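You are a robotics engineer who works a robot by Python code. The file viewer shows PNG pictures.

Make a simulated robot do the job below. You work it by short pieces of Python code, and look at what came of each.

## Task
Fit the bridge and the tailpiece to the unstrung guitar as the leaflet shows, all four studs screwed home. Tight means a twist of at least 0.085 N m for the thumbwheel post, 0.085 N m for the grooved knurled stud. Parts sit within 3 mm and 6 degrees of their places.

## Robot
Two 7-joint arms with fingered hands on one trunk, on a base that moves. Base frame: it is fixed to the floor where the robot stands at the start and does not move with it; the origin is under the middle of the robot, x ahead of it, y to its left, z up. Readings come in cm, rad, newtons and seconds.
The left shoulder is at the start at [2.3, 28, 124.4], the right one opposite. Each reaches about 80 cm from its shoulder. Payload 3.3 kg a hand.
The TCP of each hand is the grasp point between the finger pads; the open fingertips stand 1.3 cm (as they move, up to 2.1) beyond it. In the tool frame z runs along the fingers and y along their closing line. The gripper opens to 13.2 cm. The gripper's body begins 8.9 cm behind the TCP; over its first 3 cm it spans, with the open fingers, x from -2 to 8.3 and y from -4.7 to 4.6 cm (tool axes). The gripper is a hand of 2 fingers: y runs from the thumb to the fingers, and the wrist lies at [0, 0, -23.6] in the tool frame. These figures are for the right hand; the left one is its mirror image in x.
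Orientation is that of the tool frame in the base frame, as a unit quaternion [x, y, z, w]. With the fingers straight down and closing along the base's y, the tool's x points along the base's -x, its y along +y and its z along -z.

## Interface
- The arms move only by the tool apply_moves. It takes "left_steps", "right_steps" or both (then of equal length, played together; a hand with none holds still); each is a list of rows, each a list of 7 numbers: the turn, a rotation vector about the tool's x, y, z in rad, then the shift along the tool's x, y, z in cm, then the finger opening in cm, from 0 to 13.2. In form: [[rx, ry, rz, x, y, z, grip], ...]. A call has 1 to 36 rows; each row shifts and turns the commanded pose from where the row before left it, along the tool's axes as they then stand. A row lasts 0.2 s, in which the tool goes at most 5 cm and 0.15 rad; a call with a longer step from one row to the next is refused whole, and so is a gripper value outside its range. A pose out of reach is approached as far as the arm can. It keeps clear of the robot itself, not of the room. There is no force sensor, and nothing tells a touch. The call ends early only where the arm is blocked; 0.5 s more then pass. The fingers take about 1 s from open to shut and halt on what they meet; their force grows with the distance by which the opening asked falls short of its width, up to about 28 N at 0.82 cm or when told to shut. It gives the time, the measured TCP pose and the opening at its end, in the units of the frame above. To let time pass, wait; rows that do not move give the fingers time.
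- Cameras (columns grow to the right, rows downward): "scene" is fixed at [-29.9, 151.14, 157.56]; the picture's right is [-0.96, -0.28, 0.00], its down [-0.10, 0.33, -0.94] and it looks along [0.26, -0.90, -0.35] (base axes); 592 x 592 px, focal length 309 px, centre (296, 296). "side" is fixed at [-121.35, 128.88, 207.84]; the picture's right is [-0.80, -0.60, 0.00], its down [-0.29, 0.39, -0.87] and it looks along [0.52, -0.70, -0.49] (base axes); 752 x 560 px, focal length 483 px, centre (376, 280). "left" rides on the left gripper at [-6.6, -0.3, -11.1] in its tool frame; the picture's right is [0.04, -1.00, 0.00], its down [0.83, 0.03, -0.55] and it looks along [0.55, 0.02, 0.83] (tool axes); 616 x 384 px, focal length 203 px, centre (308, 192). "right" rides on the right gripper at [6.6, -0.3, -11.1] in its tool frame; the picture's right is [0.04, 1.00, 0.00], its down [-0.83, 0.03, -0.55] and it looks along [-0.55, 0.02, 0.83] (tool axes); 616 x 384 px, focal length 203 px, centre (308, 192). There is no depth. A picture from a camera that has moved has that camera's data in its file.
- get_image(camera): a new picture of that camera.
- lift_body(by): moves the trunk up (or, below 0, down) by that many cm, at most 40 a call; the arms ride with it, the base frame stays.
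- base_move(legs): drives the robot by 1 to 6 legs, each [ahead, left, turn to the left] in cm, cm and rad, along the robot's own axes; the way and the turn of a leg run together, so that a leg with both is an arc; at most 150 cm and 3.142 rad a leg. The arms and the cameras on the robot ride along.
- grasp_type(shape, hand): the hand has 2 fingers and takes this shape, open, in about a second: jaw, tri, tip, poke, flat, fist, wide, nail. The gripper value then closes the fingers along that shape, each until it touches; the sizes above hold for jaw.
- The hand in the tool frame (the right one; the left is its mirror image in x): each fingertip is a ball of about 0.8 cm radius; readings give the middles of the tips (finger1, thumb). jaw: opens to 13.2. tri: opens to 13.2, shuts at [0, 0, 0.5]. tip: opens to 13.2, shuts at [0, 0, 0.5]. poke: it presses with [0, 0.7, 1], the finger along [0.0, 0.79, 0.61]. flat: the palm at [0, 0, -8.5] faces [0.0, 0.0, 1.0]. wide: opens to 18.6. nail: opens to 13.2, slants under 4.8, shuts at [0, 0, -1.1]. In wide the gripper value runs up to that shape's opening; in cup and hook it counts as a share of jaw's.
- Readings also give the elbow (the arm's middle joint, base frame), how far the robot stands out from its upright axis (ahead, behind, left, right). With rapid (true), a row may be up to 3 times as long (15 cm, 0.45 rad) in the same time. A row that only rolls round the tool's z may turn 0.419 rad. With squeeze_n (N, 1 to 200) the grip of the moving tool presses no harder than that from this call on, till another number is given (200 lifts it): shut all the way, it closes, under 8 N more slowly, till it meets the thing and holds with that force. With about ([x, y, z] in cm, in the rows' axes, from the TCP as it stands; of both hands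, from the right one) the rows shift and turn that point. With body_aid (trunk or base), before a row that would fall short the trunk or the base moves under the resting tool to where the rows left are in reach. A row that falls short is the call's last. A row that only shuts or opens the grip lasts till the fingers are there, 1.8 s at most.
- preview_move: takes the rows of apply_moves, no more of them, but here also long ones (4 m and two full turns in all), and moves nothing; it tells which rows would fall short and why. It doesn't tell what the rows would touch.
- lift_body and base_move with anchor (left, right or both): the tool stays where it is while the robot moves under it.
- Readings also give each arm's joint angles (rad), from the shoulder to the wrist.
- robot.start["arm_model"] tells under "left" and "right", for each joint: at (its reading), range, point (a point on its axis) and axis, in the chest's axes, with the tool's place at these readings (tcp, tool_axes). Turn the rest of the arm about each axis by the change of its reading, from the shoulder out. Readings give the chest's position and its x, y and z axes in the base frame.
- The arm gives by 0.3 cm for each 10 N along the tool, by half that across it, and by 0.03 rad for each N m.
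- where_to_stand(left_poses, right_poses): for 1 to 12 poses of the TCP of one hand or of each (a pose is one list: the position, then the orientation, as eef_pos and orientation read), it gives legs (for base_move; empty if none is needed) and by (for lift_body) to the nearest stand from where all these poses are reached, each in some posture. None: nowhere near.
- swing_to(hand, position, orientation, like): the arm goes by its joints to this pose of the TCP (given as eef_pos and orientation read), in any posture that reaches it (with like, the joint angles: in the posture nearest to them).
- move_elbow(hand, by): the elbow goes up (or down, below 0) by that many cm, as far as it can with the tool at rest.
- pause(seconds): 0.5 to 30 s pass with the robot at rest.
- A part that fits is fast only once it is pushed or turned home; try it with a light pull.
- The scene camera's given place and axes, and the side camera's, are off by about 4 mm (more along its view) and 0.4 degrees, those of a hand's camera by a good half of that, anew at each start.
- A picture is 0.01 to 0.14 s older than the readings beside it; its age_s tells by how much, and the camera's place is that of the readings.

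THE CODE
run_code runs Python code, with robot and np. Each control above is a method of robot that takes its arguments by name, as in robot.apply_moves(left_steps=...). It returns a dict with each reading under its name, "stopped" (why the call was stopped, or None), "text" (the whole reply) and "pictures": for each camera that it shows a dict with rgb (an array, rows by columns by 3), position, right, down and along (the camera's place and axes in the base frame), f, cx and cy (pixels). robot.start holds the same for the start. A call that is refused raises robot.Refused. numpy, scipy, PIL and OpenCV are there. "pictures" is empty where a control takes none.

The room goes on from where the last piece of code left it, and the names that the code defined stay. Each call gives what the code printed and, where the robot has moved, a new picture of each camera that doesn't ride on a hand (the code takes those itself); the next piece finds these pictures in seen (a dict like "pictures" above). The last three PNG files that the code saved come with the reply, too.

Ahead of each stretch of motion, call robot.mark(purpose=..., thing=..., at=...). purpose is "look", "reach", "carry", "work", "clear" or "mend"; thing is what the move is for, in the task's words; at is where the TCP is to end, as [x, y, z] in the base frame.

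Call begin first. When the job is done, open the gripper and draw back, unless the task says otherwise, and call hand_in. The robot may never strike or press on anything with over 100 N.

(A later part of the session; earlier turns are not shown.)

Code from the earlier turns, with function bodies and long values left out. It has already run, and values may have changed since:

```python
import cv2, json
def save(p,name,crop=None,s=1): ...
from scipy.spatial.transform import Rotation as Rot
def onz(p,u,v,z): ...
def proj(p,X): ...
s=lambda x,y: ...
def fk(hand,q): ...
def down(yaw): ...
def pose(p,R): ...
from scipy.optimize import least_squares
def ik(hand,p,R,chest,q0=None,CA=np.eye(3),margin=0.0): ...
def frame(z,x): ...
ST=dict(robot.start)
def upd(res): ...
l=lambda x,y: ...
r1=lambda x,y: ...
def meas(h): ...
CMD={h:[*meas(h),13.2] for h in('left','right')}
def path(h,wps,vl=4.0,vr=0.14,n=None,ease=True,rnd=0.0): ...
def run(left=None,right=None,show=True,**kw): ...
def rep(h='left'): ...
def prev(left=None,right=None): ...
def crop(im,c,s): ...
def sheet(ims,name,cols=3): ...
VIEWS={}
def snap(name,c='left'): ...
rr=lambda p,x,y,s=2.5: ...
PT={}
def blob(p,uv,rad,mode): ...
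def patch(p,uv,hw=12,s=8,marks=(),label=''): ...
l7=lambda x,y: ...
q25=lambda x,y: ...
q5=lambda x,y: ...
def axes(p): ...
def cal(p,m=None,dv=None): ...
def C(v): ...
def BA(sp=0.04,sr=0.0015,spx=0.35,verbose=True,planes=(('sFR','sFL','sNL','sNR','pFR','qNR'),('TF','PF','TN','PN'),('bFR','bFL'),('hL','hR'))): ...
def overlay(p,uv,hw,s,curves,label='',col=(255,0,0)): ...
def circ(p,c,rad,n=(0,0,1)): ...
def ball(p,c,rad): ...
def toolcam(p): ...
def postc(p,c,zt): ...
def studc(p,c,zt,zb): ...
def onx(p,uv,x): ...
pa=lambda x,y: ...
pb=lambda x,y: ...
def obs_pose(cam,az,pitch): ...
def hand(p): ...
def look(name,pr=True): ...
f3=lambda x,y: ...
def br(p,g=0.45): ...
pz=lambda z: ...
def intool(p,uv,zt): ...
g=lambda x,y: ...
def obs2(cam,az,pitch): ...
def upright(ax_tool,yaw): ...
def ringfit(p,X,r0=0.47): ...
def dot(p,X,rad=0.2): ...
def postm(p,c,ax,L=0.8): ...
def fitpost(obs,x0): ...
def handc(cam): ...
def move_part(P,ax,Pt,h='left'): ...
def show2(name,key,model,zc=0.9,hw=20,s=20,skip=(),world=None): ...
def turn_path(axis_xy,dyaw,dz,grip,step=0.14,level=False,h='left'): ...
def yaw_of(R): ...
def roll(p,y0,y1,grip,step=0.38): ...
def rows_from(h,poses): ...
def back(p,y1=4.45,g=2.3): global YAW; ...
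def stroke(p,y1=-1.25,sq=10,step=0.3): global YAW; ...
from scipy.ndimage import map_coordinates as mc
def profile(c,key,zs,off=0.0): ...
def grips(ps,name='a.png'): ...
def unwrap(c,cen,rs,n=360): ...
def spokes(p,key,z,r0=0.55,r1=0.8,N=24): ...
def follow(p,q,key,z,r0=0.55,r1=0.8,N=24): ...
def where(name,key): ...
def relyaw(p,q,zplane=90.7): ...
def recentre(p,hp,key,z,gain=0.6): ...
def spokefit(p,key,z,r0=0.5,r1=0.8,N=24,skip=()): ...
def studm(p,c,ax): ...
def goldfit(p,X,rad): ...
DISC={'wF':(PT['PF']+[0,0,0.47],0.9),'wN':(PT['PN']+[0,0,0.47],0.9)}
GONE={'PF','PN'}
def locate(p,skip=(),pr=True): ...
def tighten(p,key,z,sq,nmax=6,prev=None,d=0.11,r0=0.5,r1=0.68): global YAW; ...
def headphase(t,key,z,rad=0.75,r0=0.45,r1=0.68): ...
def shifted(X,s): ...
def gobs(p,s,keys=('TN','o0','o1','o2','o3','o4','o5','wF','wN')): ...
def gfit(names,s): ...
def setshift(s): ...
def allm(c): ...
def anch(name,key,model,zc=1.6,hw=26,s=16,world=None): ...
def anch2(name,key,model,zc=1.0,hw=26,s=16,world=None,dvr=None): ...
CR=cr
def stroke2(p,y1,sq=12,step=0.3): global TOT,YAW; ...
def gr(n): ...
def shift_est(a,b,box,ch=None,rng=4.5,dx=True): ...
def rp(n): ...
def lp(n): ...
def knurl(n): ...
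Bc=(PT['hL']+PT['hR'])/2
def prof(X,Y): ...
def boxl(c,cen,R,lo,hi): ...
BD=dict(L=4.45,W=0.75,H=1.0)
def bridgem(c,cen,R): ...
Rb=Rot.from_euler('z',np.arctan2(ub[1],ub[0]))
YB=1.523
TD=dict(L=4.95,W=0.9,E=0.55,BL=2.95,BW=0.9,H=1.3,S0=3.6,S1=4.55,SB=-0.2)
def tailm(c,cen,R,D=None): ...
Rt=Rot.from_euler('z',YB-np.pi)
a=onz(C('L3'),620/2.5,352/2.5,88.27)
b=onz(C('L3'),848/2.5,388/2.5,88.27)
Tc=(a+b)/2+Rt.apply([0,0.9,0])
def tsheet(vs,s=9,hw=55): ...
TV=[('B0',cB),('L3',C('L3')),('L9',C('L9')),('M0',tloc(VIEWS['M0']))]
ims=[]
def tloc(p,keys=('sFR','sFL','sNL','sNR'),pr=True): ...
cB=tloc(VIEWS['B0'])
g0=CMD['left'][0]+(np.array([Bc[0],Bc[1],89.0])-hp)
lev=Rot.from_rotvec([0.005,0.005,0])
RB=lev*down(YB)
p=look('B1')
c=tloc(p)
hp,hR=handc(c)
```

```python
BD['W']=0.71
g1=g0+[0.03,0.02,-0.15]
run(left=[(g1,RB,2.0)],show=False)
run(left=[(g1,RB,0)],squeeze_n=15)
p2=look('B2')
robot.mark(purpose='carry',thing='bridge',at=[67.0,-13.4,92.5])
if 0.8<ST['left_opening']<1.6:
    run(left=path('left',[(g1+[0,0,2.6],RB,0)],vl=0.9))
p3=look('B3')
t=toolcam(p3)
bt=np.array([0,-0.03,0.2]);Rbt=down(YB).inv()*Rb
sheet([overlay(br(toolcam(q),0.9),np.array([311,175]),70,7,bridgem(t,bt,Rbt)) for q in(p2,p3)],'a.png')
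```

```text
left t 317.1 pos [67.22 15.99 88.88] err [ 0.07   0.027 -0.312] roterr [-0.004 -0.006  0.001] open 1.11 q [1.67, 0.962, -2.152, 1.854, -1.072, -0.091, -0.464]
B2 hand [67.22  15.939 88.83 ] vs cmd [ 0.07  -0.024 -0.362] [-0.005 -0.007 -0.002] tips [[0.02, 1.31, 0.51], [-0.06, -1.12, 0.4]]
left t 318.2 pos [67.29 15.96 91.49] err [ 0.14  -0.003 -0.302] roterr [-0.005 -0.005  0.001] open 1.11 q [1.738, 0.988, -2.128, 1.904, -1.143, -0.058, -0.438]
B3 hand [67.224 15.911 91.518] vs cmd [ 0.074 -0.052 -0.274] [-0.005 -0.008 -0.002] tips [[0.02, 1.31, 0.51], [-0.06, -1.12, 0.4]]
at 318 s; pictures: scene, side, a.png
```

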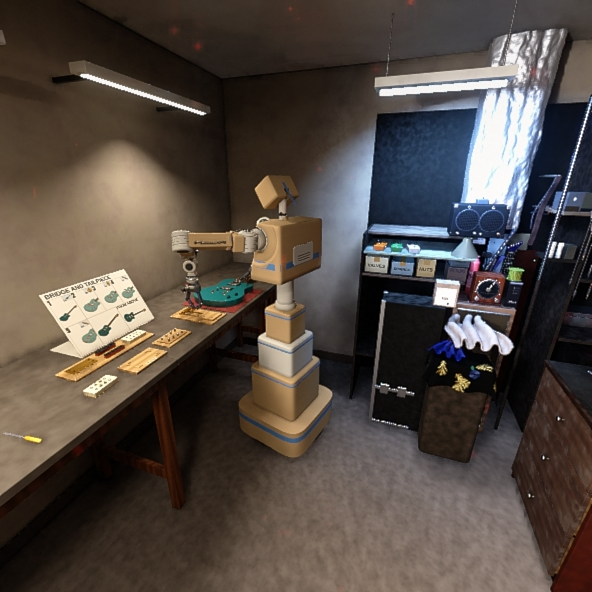

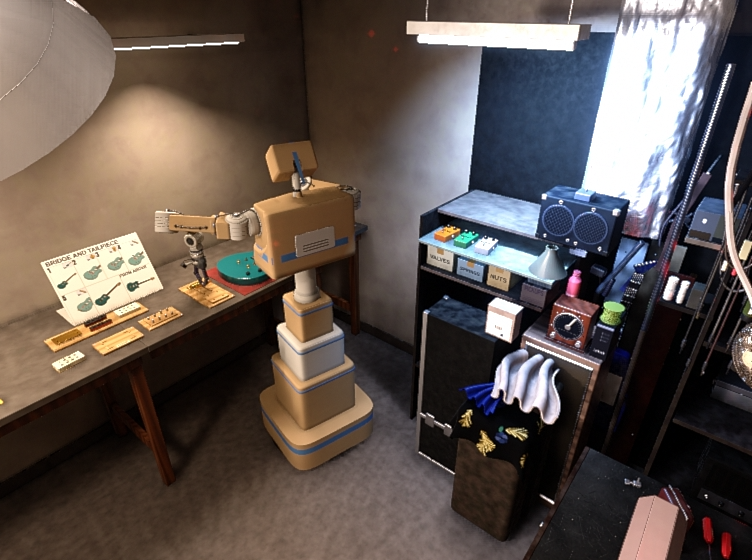

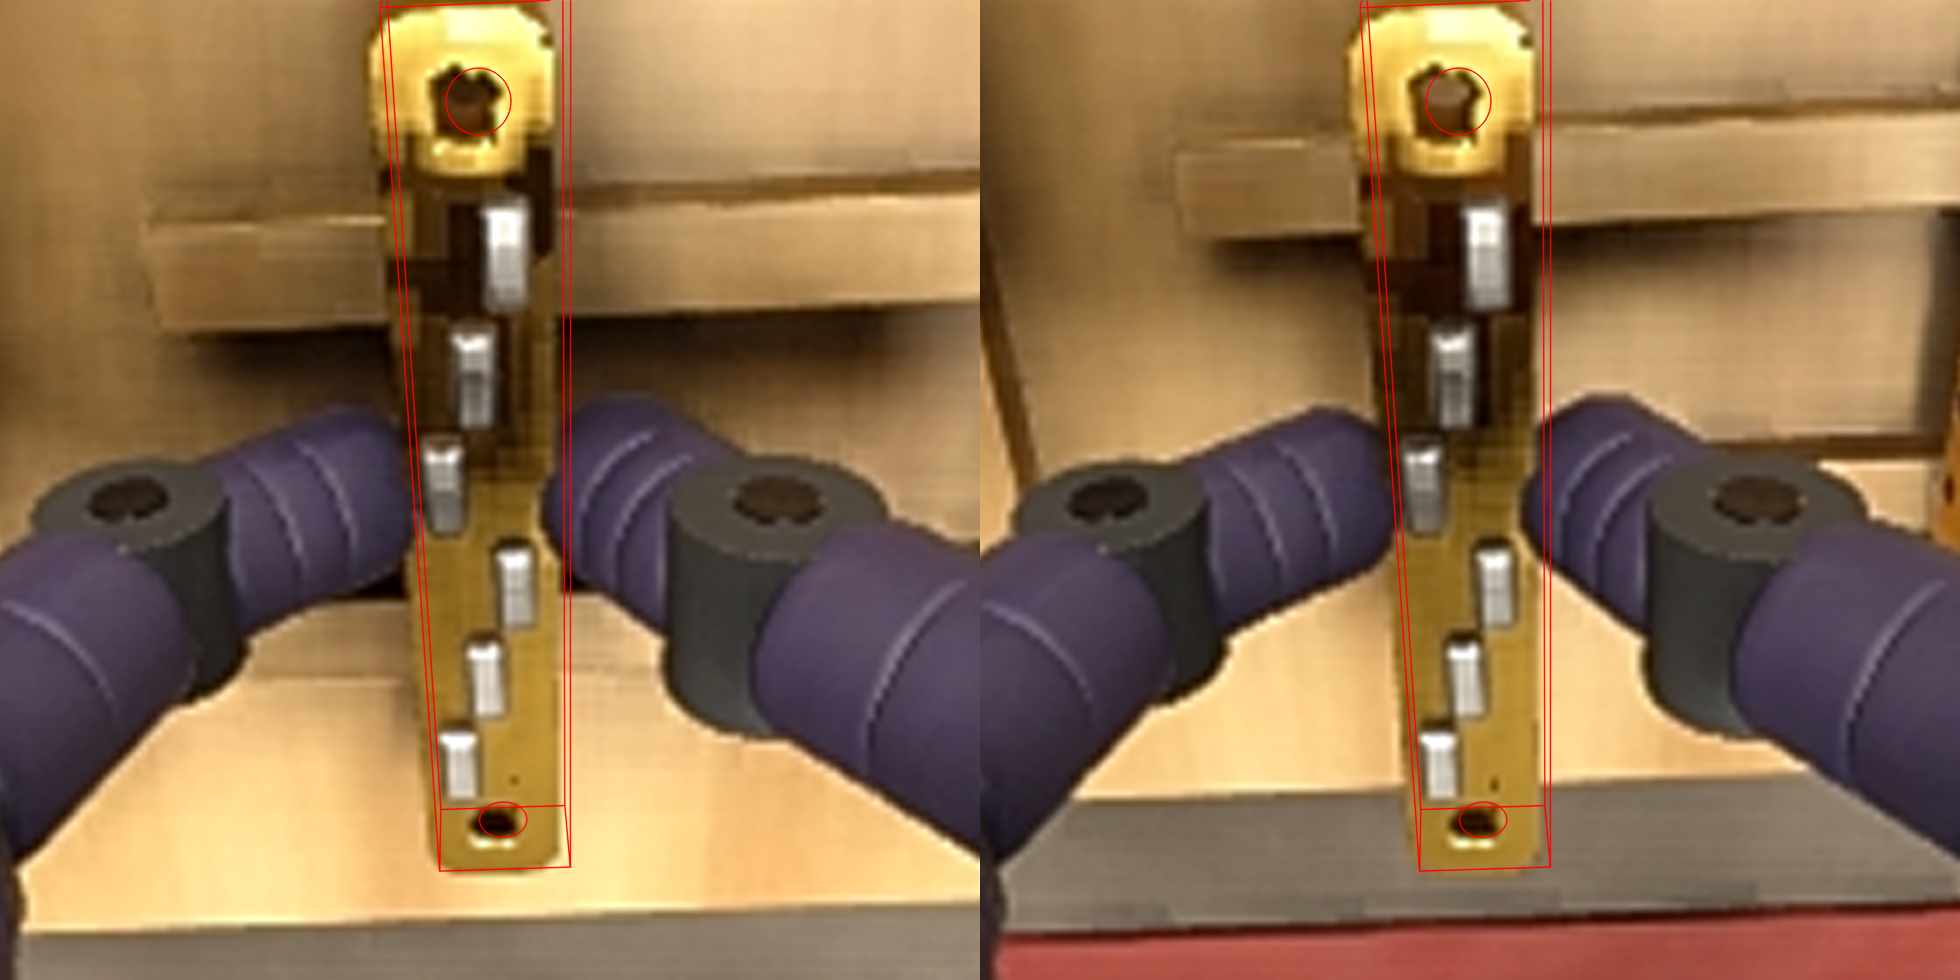

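```python
bt=np.array([0.03,0.07,0.2])
Pm=(PT['PF']+PT['PN'])/2;up=(PT['PF']-PT['PN']);YP=np.arctan2(up[1],up[0]);print(Pm,YP,np.linalg.norm(up))
RP=Rot.from_rotvec([0.002,0.003,0])*down(YP-0.003)
OFF=np.array([0.22,-0.05,-0.25])
tgt=np.array([Pm[0],Pm[1]+1.4,94.25])-down(YP).apply(bt*[1,1,0])-OFF
p0=CMD['left'][0].copy()
pth=path('left',[(p0+[0,-3.0,3.7],down(YB-0.25),0),(tgt+[0,3.0,1.6],down(YP+0.1),0),(tgt,RP,0,2.0)],vl=3.5,vr=0.14,rnd=0.7)
prev(left=pth);run(left=pth);YAW=YP
L_=look('B4');R_=snap('B4r','right')
save(br(L_,0.7),'a.png',s=2.5);save(np.rot90(br(R_,0.55)['rgb'],2),'b.png',crop=(40,130,280,280),s=6.5)
```

```text
[ 66.971 -13.412  90.77 ] -0.06680903995091922 7.38256048575885
14 rows: every row is in reach
left fingertips at the last pose, as now bent (base frame): [[67.0, -10.8, 93.8], [66.8, -13.3, 93.9]]
left t 322.1 pos [ 66.87 -12.05  94.25] err [ 0.094 -0.016 -0.25 ] roterr [-0.006 -0.005  0.006] open 1.11 q [1.765, 0.072, -2.108, 1.44, -1.07, 0.246, -1.524]
B4 hand [ 66.907 -12.09   94.192] vs cmd [ 0.131 -0.056 -0.308] [-0.004 -0.001  0.006] tips [[0.02, 1.31, 0.51], [-0.06, -1.12, 0.4]]
at 322 s; pictures: scene, side, a.png, b.png
```

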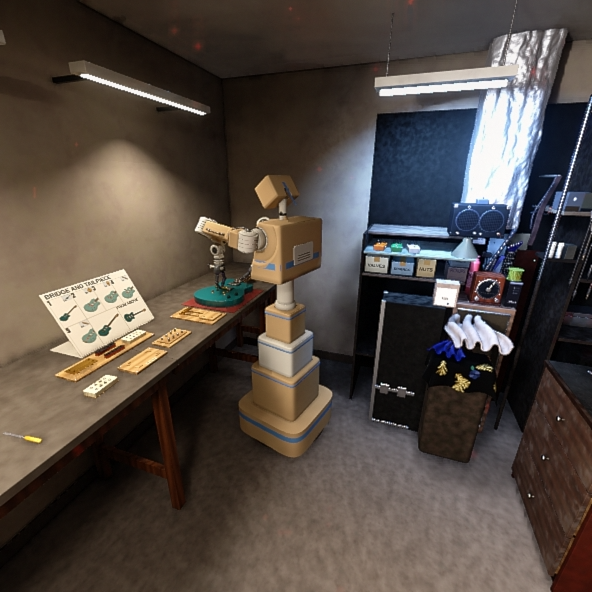

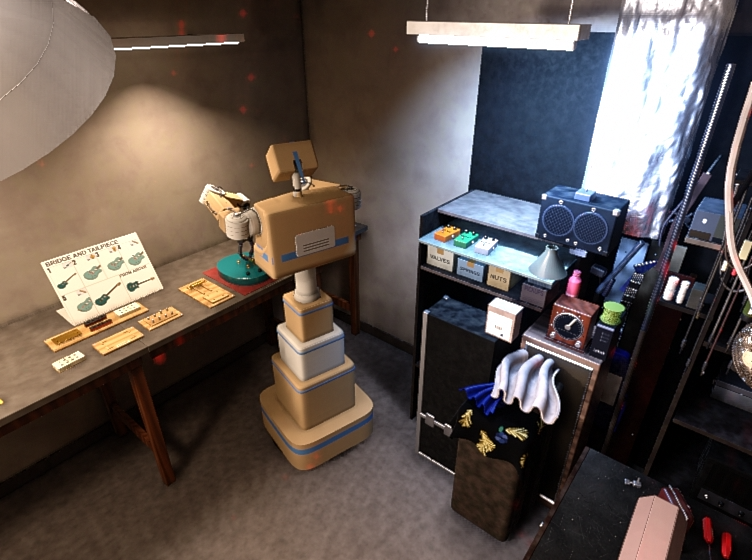

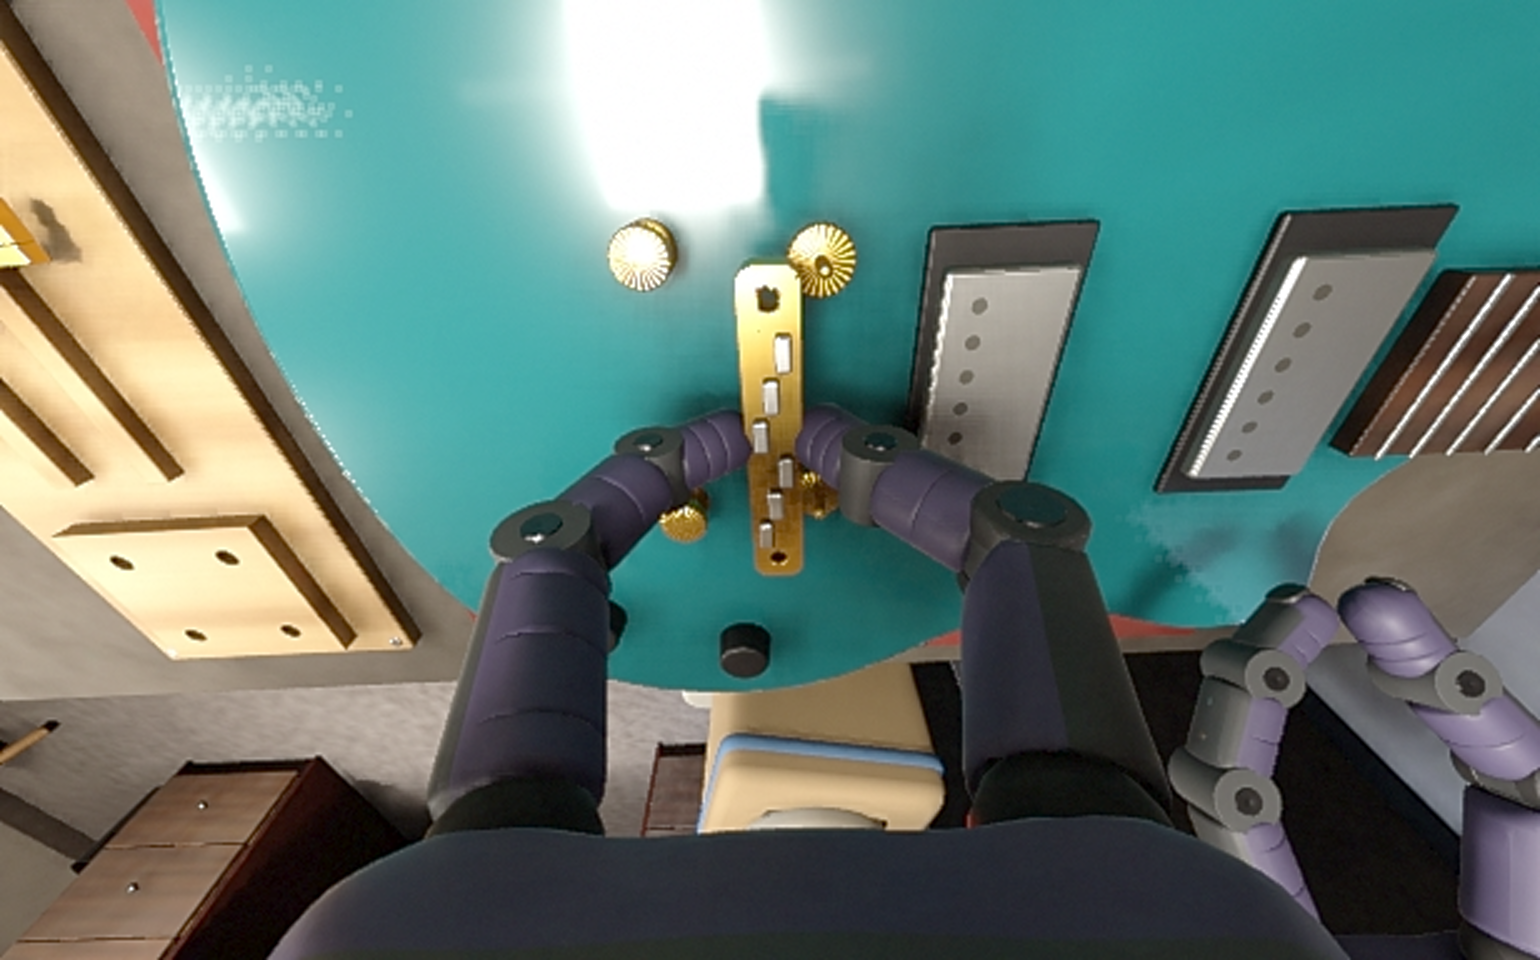

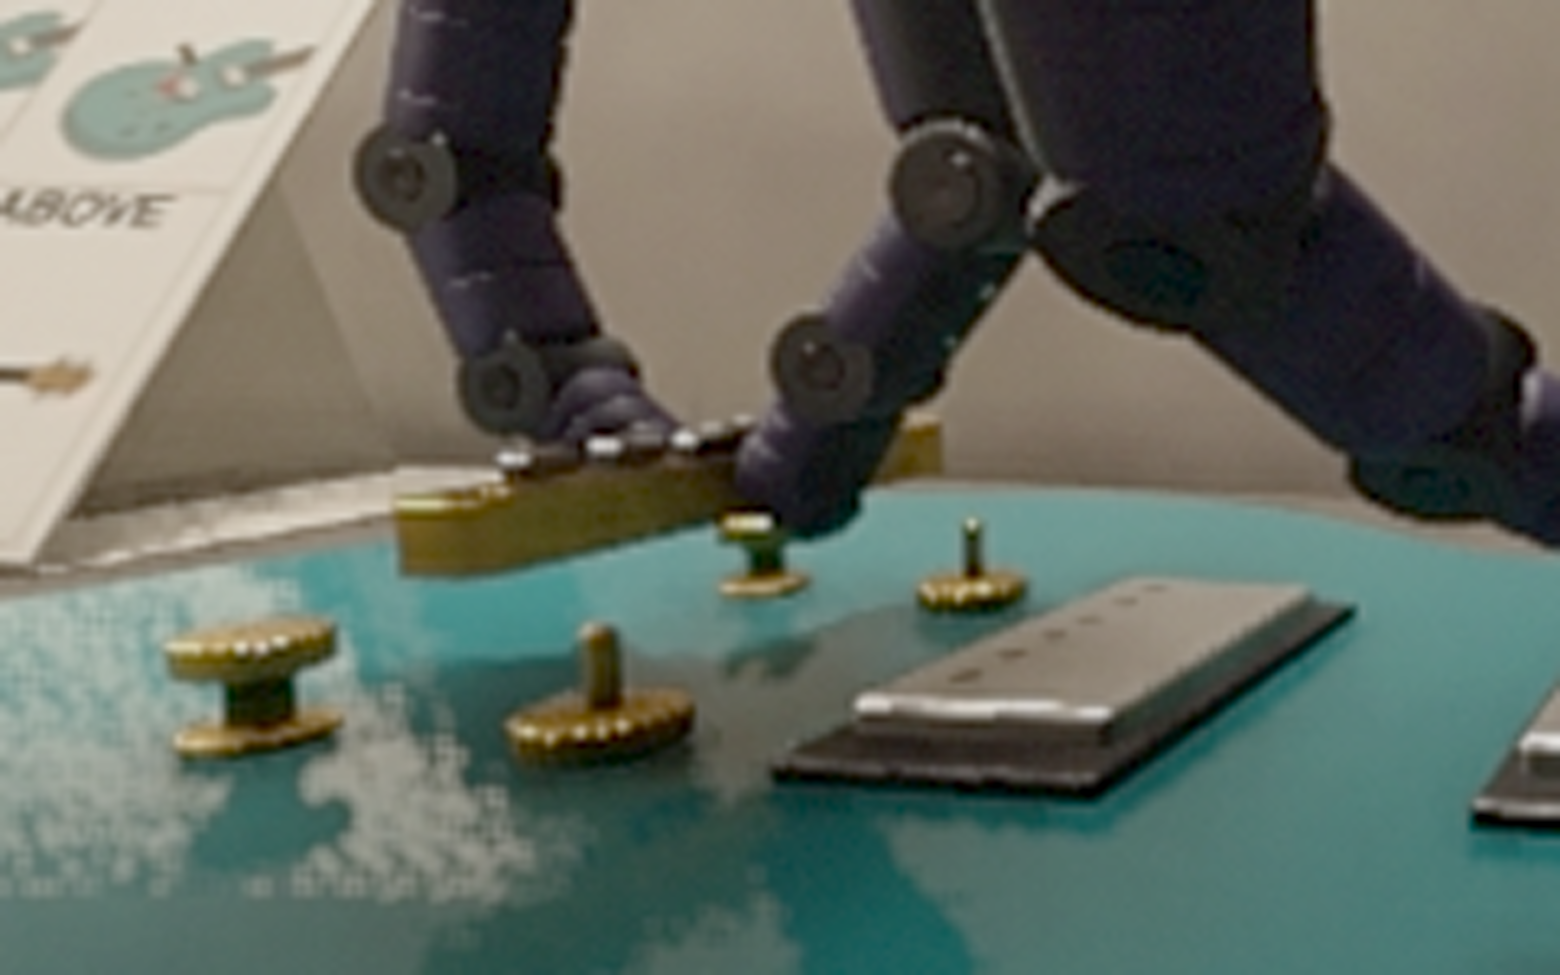

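```python
def rrect(L,W,r,n=5):
    P=[]
    for (sx,sy,a0) in((1,1,0),(-1,1,np.pi/2),(-1,-1,np.pi),(1,-1,1.5*np.pi)):
        P+=[(sx*(L-r)+r*np.cos(a0+t),sy*(W-r)+r*np.sin(a0+t)) for t in np.linspace(0,np.pi/2,n)]
    return P+[P[0]]
def bridgem(c,cen,R):
    o=[[proj(c,cen+R.apply([x,y,z])) for x,y in rrect(BD['L'],BD['W'],0.42)] for z in(0,-BD['H'])]
    return o+[circ(c,cen+R.apply([s*3.69,0,0]),0.25,R.apply([0,0,1])) for s in(-1,1)]
def fixm(c):
    o=[]
    for k in('PF','PN'): o+=postm(c,PT[k]+[0,0,.5],[0,0,1],0)[:4]
    for k in('TF','TN'): o+=studm(c,PT[k]+[0,0,1.35],[0,0,1])[:4]
    return o+[circ(c,PT['o%d'%i],0.17) for i in range(6)]
GONE|={'TN'}
DISC['hF']=(PT['TF']+[0,0,1.35],0.75);DISC['hN']=(PT['TN']+[0,0,1.35],0.75)
cl=locate(L_,skip=['wN','wF','hN']);hp,hR=handc(cl);print(hp,hp-CMD['left'][0])
sh,_=shift_est(gr('X5r'),gr('B4r'),(405,128,460,150),rng=1.5);print('right shift',sh)
def rcam(name):
    sh,_=shift_est(gr('X5r'),gr(name),(405,128,460,150),rng=1.5)
    return {**CR,'rgb':VIEWS[name]['rgb'],'cx':CR['cx']+sh[0],'cy':CR['cy']+sh[1]}
cr=rcam('B4r')
bw=hp+hR.apply(bt);Rw=hR*Rbt
def ov(c,uv,hw,hh,s,curves,g=0.7,flip=False):
    im=overlay(br(c,g),np.array(uv),max(hw,hh),s,curves);m=max(hw,hh);im=im[(m-hh)*s:(m+hh)*s,(m-hw)*s:(m+hw)*s]
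    return np.ascontiguousarray(im[::-1,::-1] if flip else im)
cv_=fixm(cl)+bridgem(cl,bw,Rw)
sheet([ov(cl,(300,110),62,30,15,cv_),ov(cl,(300,208),62,30,15,cv_)],'a.png',1)
sheet([ov(cr,(490,162),68,38,14,fixm(cr)+bridgem(cr,bw,Rw),0.55,True)],'b.png')
```

```text
located left [-0.014  0.001  0.199] [('o0', 0.2), ('o2', 0.1), ('o5', 2.7)]
[ 66.89  -12.091  94.393] [ 0.113 -0.057 -0.107]
right shift [ 0.55 -0.4 ]
at 322 s; pictures: a.png, b.png
```

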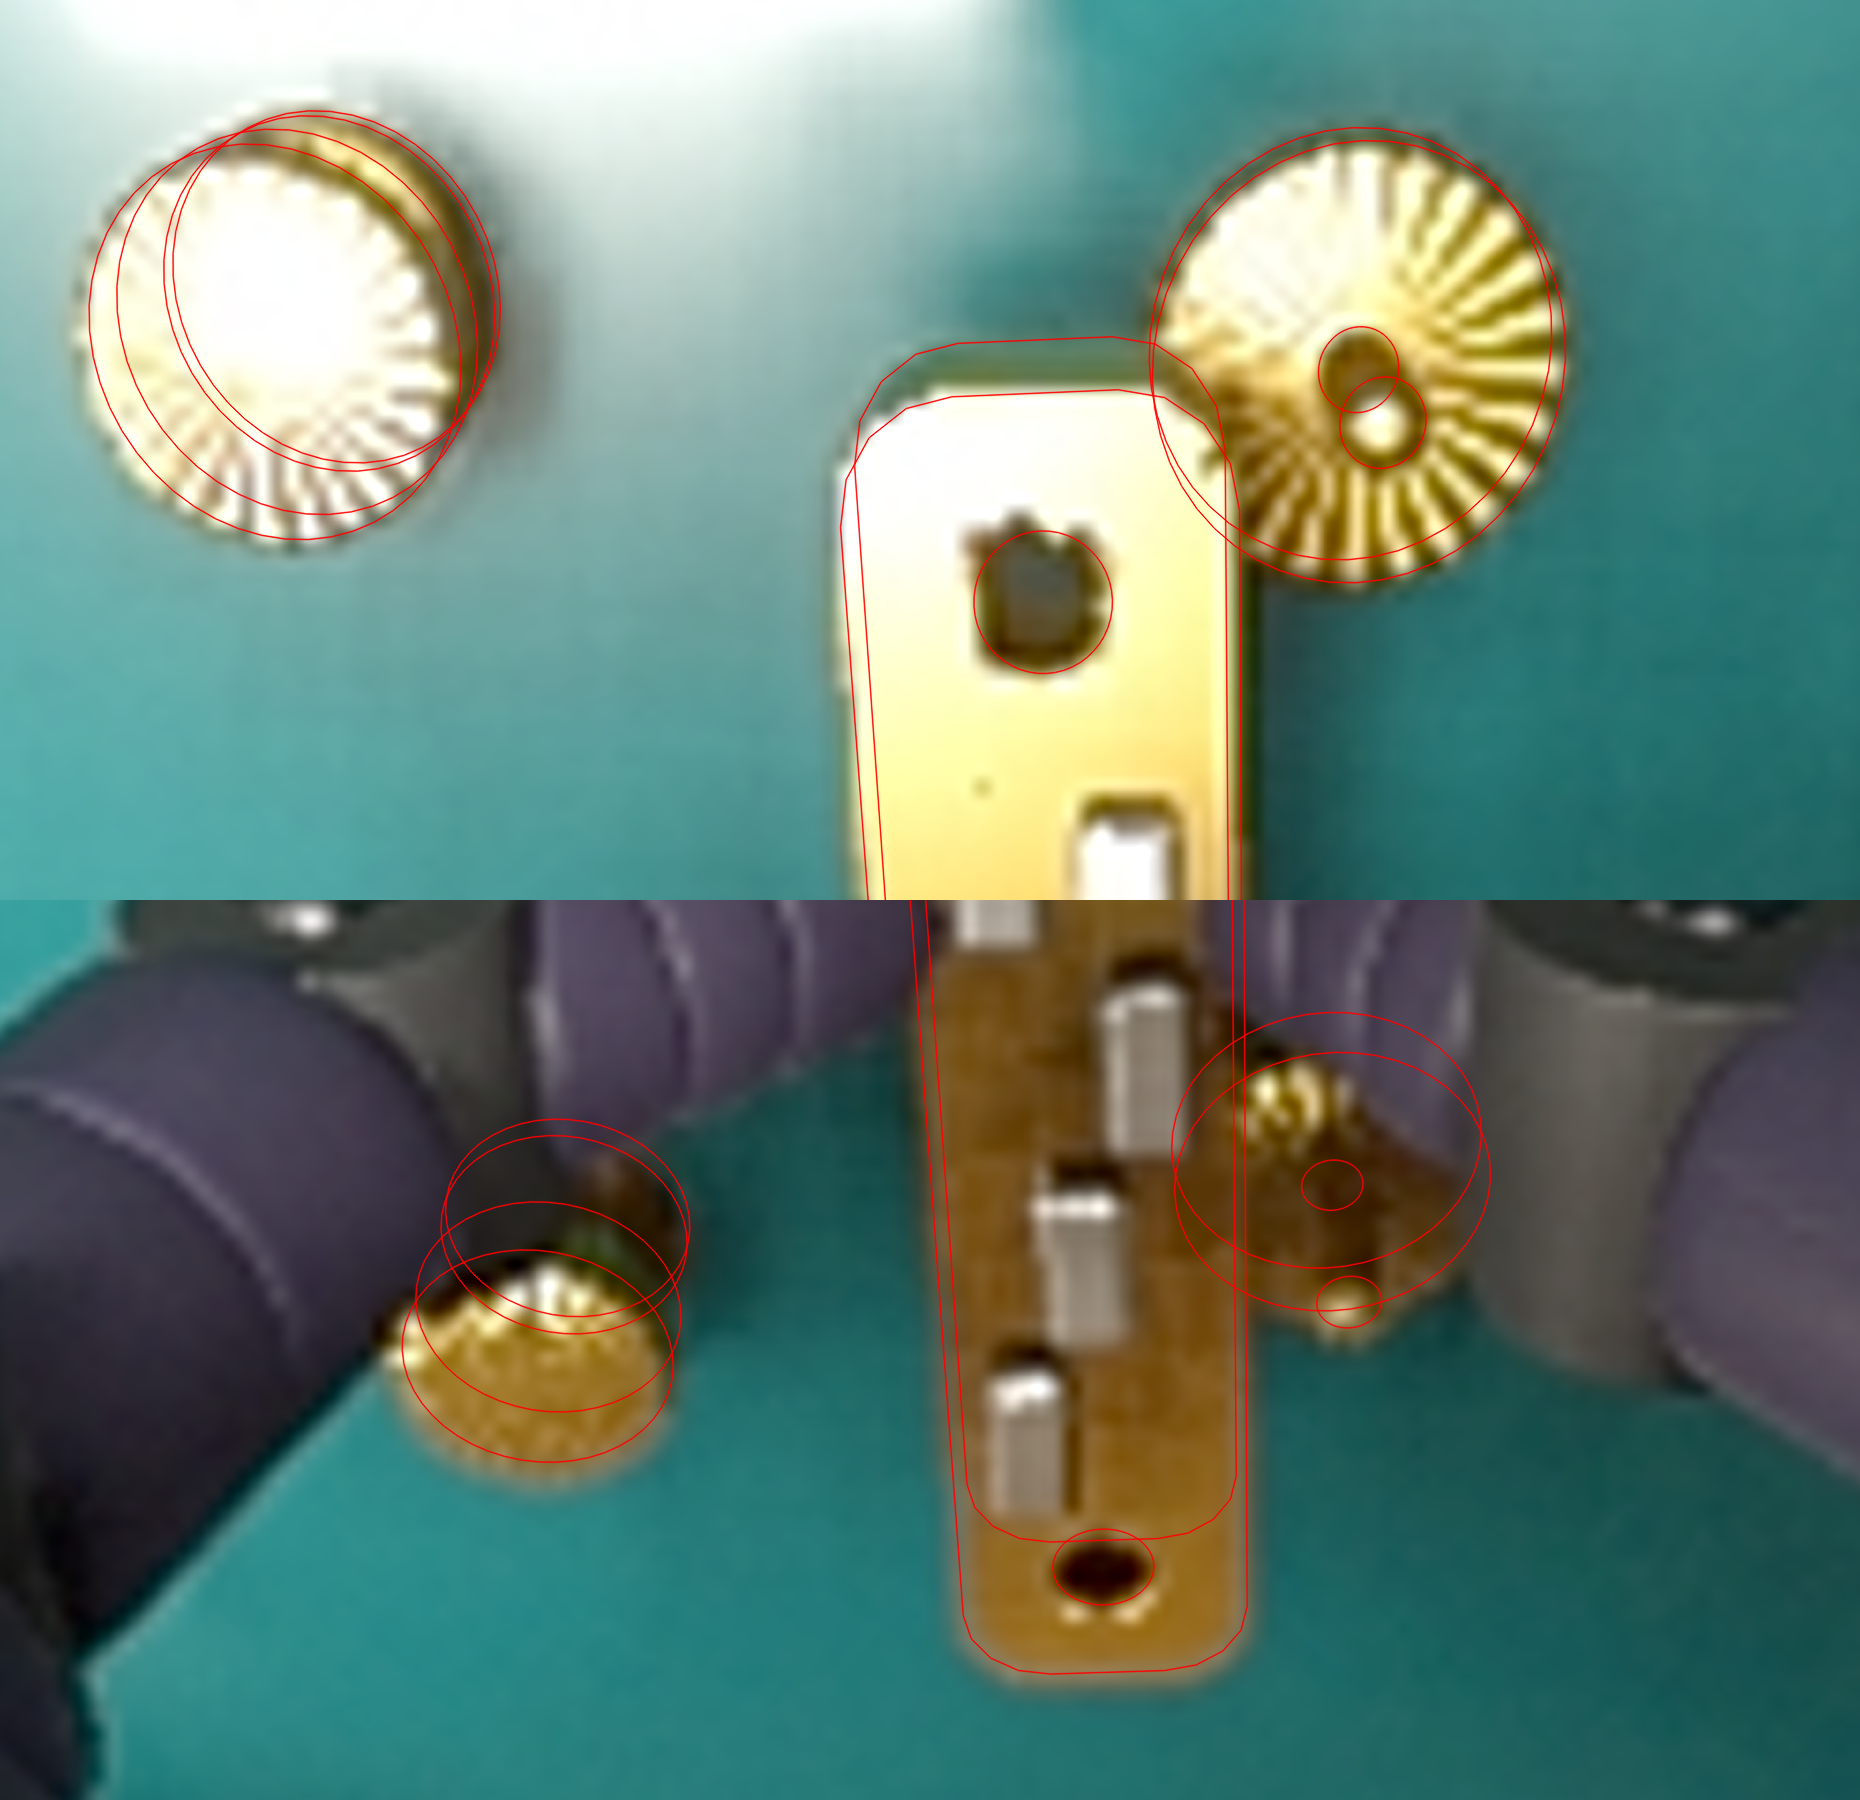

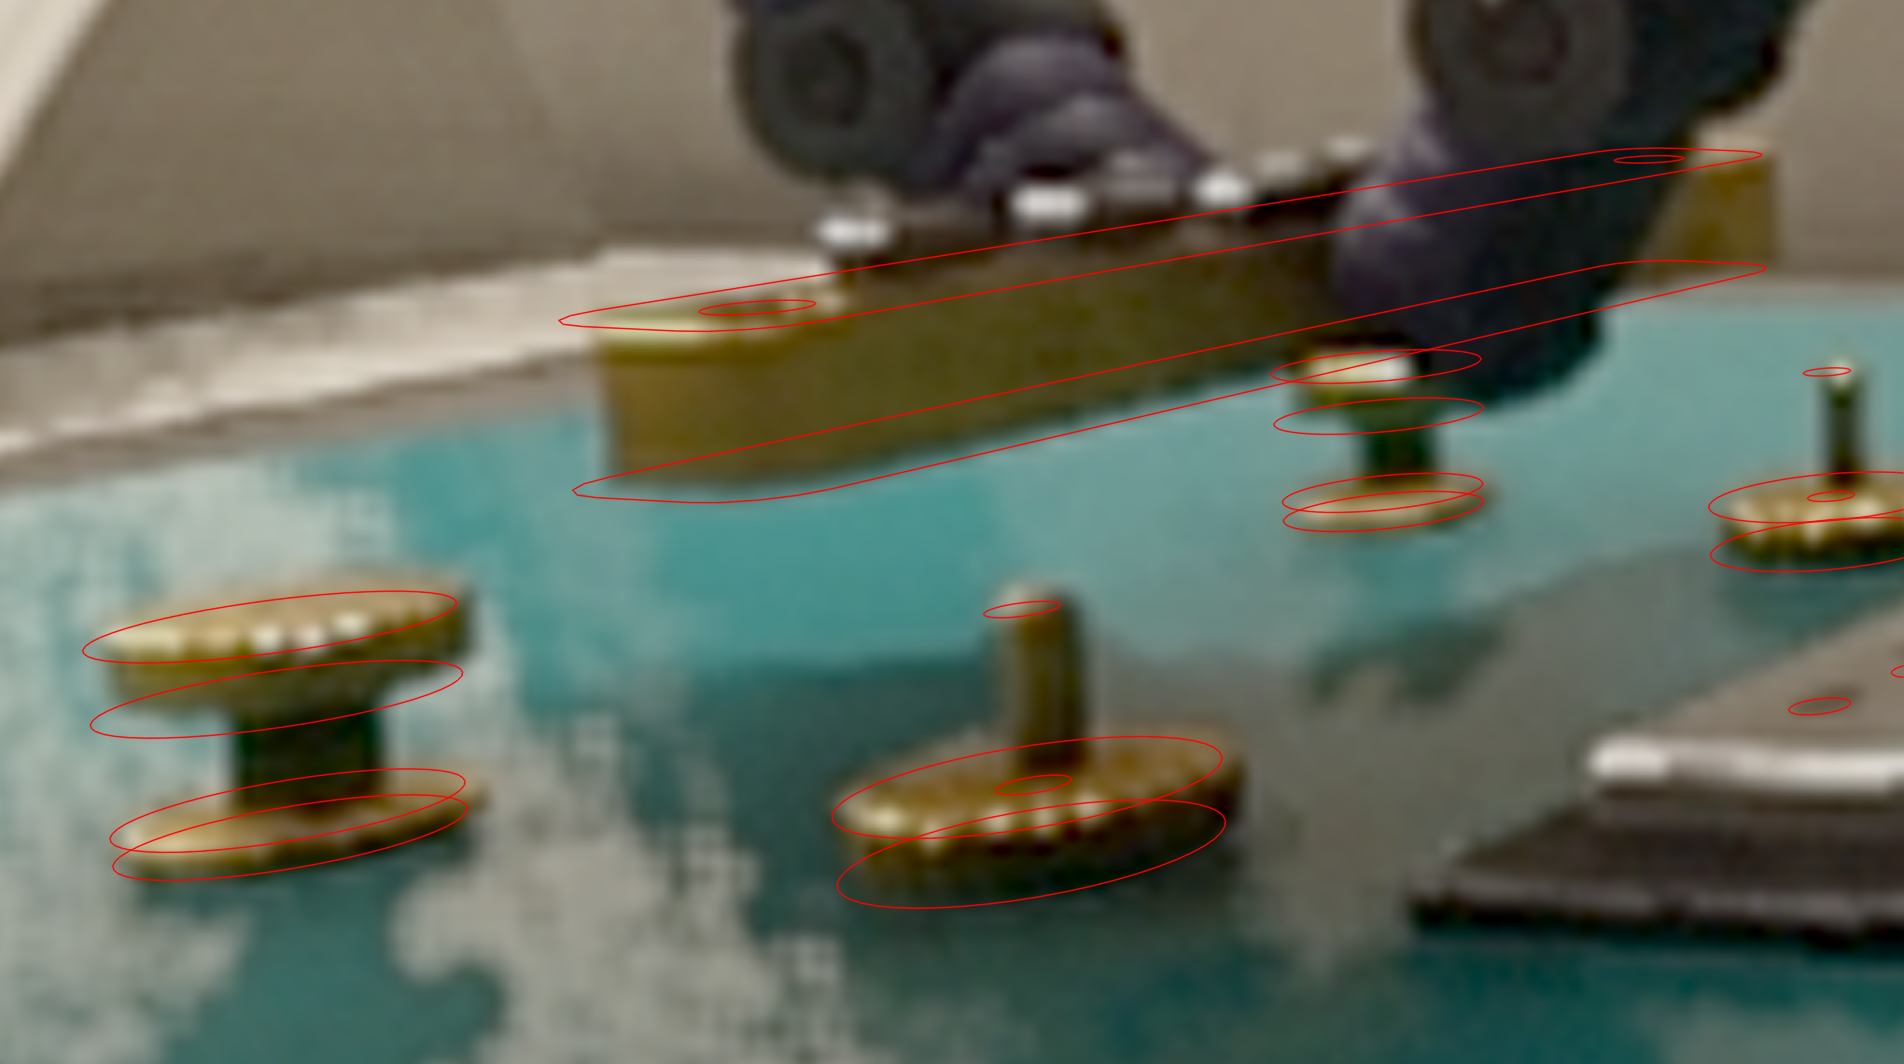

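```python
feat=[(PT['PF']+[0,0,.5],(0.2,0.2),0.3),(PT['PF']+[0,0,1.6],(-0.05,0.0),0.3),(PT['TF']+[0,0,1.35],(-0.7,0.5),0.4),(PT['TN']+[0,0,1.35],(-0.3,1.3),0.4),(PT['PN']+[0,0,1.6],(-0.3,1.2),0.4)]
obs=[(X,proj(cl,X)+d,w) for X,d,w in feat]
for i in range(5):
    k='o%d'%i;uv,sc=dot(cal(L_),PT[k],0.17);obs.append((PT[k],uv,0.3 if i in(0,2) else 0.6))
def camfit(p,obs,pr=True):
    def f(dv):
        q=cal(p,dv=dv);return np.concatenate([(proj(q,X)-uv)/w for X,uv,w in obs]+[dv/np.array([.1]*3+[.002]*3)])
    s_=least_squares(f,np.zeros(6),loss='soft_l1',f_scale=1.5)
    if pr: print('cam',s_.x[:3],s_.x[3:]*1000,[(s_.fun[2*i:2*i+2]*o[2]).round(1) for i,o in enumerate(obs)])
    return cal(p,dv=s_.x)
cl=camfit(L_,obs);hp,hR=handc(cl);print(hp,hp-CMD['left'][0],(hR*CMD['left'][1].inv()).as_rotvec())
t=toolcam(L_);R2=hand(VIEWS['B2'])[1];Rb0=R2.inv()*Rb
def f(x):
    R=Rot.from_euler('z',x[3])*Rb0
    return np.r_[(proj(t,x[:3]+R.apply([3.69,0,0]))-[307.33,119.75])/0.3,(proj(t,x[:3]+R.apply([-3.69,0,0]))-[311.47,222.8])/0.3,(x[2]-0.17)/0.07]
s_=least_squares(f,np.r_[bt,0]);print(s_.x,s_.fun)
bt=s_.x[:3];Rbt=Rot.from_euler('z',s_.x[3])*Rb0
bw=hp+hR.apply(bt);Rw=hR*Rbt;print('bridge',bw,Rw.as_rotvec(),'vs',Pm,YP)
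for s,k in((1,'PF'),(-1,'PN')): print(k,bw+Rw.apply([s*3.69,0,-1.0])-PT[k]-[0,0,1.62])
cr={**cr,'cx':cr['cx']-1.3,'cy':cr['cy']+0.45};CR4=cr
sheet([ov(cr,(488,162),70,38,13,fixm(cr)+bridgem(cr,bw,Rw),0.55,True)],'b.png')
```

```text
cam [-0.029 -0.004  0.105] [-1.55  -0.051 -0.589] [array([-0.4, -0. ]), array([-0.2,  0.2]), array([-0. , -0.3]), array([-0.1, -0.6]), array([ 0.2, -0.6]), array([0. , 0.1]), array([0.7, 0.4]), array([0.2, 0.3]), array([0.5, 0.2]), array([ 0.3, -0. ])]
[ 66.879 -12.107  94.296] [ 0.103 -0.073 -0.204] [-0.005 -0.001  0.005]
[-0.008  0.079  0.135  0.002] [ 0.007  0.171 -0.01  -0.323 -0.503]
bridge [ 66.892 -12.029  94.161] [-0.002  0.002 -0.064] vs [ 66.971 -13.412  90.77 ] -0.06680903995091922
PF [-0.081  1.392  0.768]
PN [-0.08   1.37   0.775]
at 322 s; pictures: b.png
```

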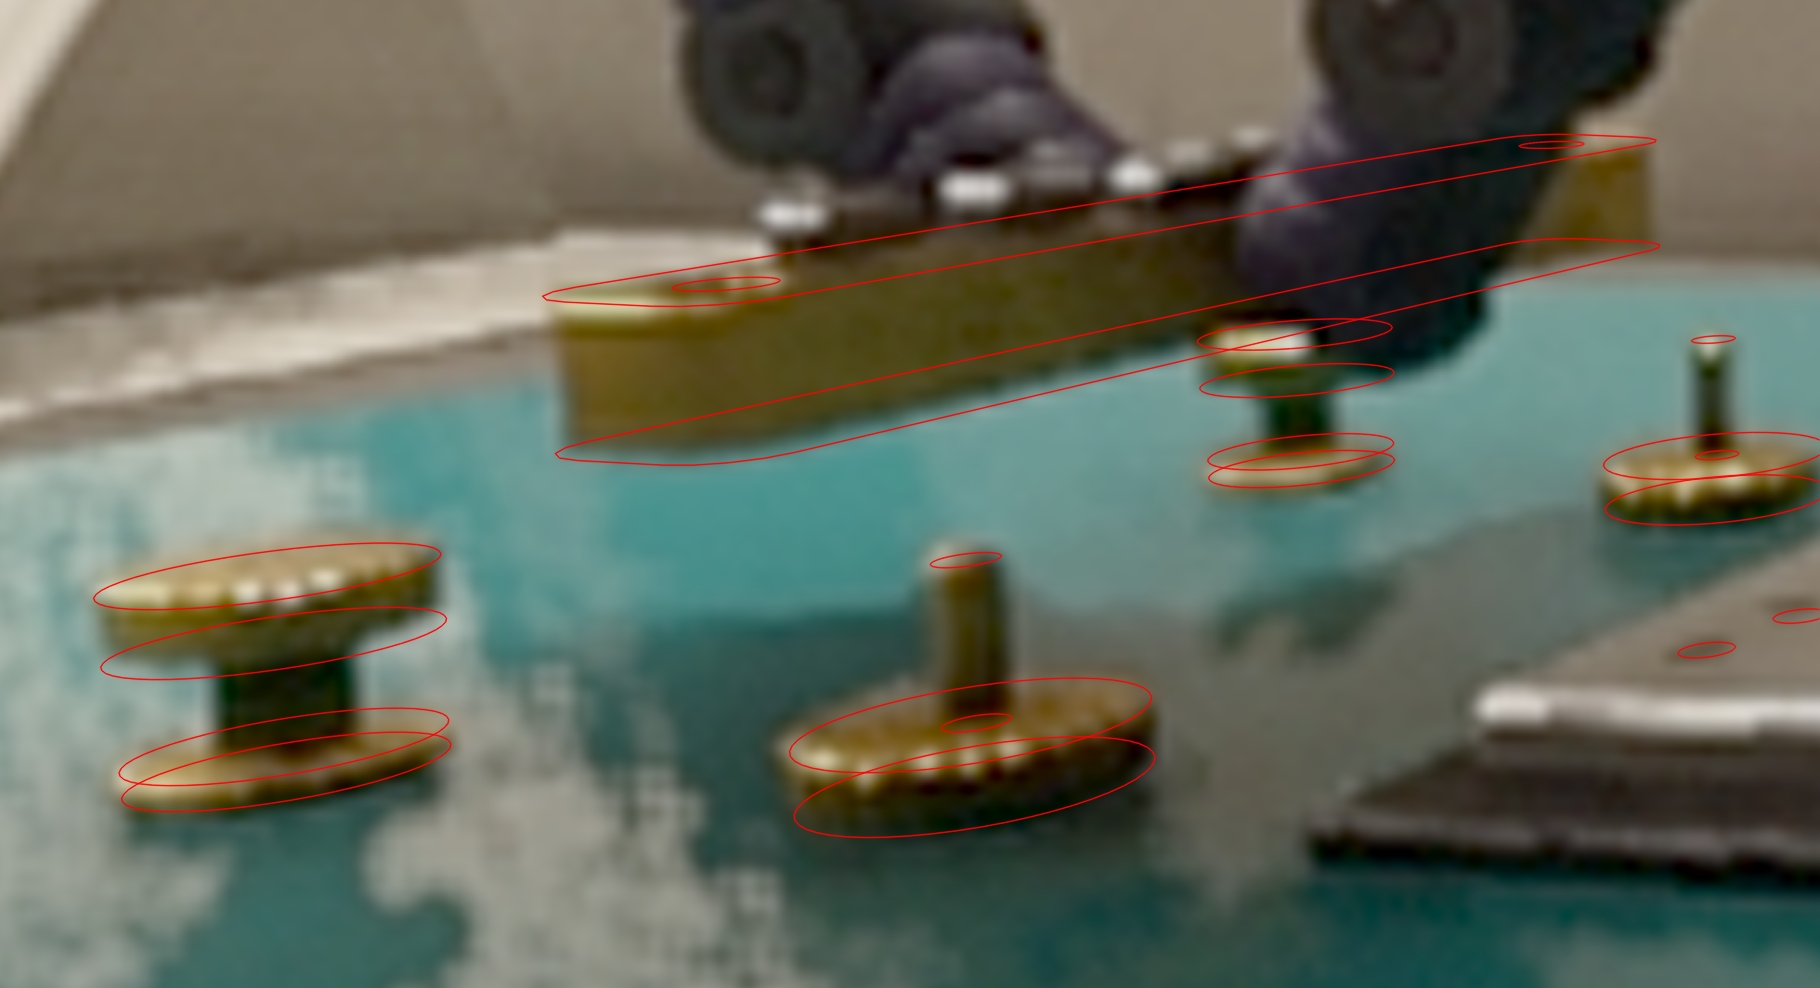

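```python
q=CMD['left'][0]+[0.08,-1.38,-0.6];RP=Rot.from_rotvec([0.002,-0.001,-0.003])*RP
run(left=path('left',[(q+[0,0.15,0.15],RP,0),(q,RP,0)],vl=0.6))
L_=look('B5');R_=snap('B5r','right')
ref4=cl
def track(p,pref,cref,pts,hw=7,pr=True):
    """camera pose of p from patches round known points in a near, located picture"""
    c0=cal(p);obs=[];A=cv2.cvtColor(pref['rgb'],cv2.COLOR_RGB2LAB).astype(np.float32);B=cv2.cvtColor(p['rgb'],cv2.COLOR_RGB2LAB).astype(np.float32)
    for X,rad in pts:
        g=np.linspace(-rad,rad,25);G=np.array([X+[a,b,0] for a in g for b in g if a*a+b*b<=rad*rad])
        ua=np.array([proj(cref,x) for x in G])-0.5;ub=np.array([proj(c0,x) for x in G])-0.5
        if min(ua.min(),ub.min())<3 or max(ua[:,0].max(),ub[:,0].max())>612: continue
        sm=lambda I,u:np.stack([mc(I[...,k],[u[:,1],u[:,0]],order=1,mode='nearest') for k in range(3)],1)*[0.5,1,1]
        a=sm(A,ua);a-=a.mean(0)
        def sc(d):
            b=sm(B,ub+d);b-=b.mean(0);return (a*b).sum()/np.sqrt((a*a).sum()*(b*b).sum())
        best=np.zeros(2)
        for st,n in((0.5,7),(0.1,5)):
            cand=[best+st*np.array([i,j]) for i in range(-n,n+1) for j in range(-n,n+1)];best=cand[int(np.argmax([sc(u) for u in cand]))]
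        if sc(best)>0.8: obs.append((X,proj(c0,X)+best,0.25))
    return camfit(p,obs,pr)
pk=[(onz(ref4,u/2.5,v/2.5,z),r) for u,v,z,r in[(930,228,91.05,0.6),(1099,221,91.05,0.6),(1084,265,91.6,0.45),(1281,212,91.05,0.6),(1456,206,91.05,0.6),(1159,490,91.05,0.7),(1322,292,91.6,0.45),(1284,364,91.6,0.45),(1249,427,91.6,0.45),(745,655,92.3,1.4)]]
pk+=[(PT['o%d'%i],0.42) for i in range(4)]+[(PT['TF']+[0,0,1.35],1.05)]
cl=track(L_,VIEWS['B4'],ref4,pk);hp,hR=handc(cl);print(hp,hp-CMD['left'][0])
def bstate(cl,cr):
    hp,hR=handc(cl);bw=hp+hR.apply(bt);Rw=hR*Rbt;print('bridge',bw,Rw.as_rotvec())
    for s,k in((1,'PF'),(-1,'PN')): print(k,bw+Rw.apply([s*3.69,0,-BD['H']])-PT[k]-[0,0,1.62])
    cv_=fixm(cl)+bridgem(cl,bw,Rw)
    sheet([ov(cl,(305,112),62,30,14,cv_),ov(cl,(305,210),62,30,14,cv_)],'a.png',1)
    sheet([ov(cr,(480,160),70,36,13,fixm(cr)+bridgem(cr,bw,Rw),0.55,True)],'b.png')
def rcam(name,box=(520,132,553,165)):
    sh,e=shift_est(gr('B4r'),gr(name),box,rng=1.5);print('right shift',sh,e)
    return {**CR4,'rgb':VIEWS[name]['rgb'],'cx':CR4['cx']+sh[0],'cy':CR4['cy']+sh[1]}
BD['H']=0.93
bstate(cl,rcam('B5r'))
```

```text
left t 323.3 pos [ 67.11 -13.54  93.75] err [ 0.254 -0.126 -0.15 ] roterr [-0.002 -0.002  0.005] open 1.11 q [1.745, 0.012, -2.121, 1.356, -1.066, 0.271, -1.545]
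B5 hand [ 67.126 -13.551  93.702] vs cmd [ 0.27  -0.137 -0.198] [-0.001 -0.002  0.   ] tips [[0.02, 1.31, 0.51], [-0.06, -1.12, 0.4]]
cam [-0.045  0.071  0.027] [-0.989  0.713  1.418] [array([-0.1,  0.1]), array([-0.1,  0.1]), array([-0.4,  0.2]), array([-0., -0.]), array([0.1, 0.1]), array([-0.1, -0. ]), array([ 0.1, -0.1]), array([ 0. , -0.1]), array([ 0.2, -0.1]), array([-0.6, -0. ]), array([ 0.1, -0.1]), array([ 0.1, -0.3]), array([ 0. , -0.1]), array([0.2, 0.1]), array([0.1, 0.1])]
[ 67.072 -13.5    93.733] [ 0.216 -0.086 -0.167]
right shift [0.04 0.03] 0.006
bridge [ 67.086 -13.422  93.598] [ 0.004  0.001 -0.07 ]
PF [ 0.112 -0.02   0.278]
PN [0.116 0.006 0.278]
at 323 s; pictures: scene, side, a.png, b.png
```

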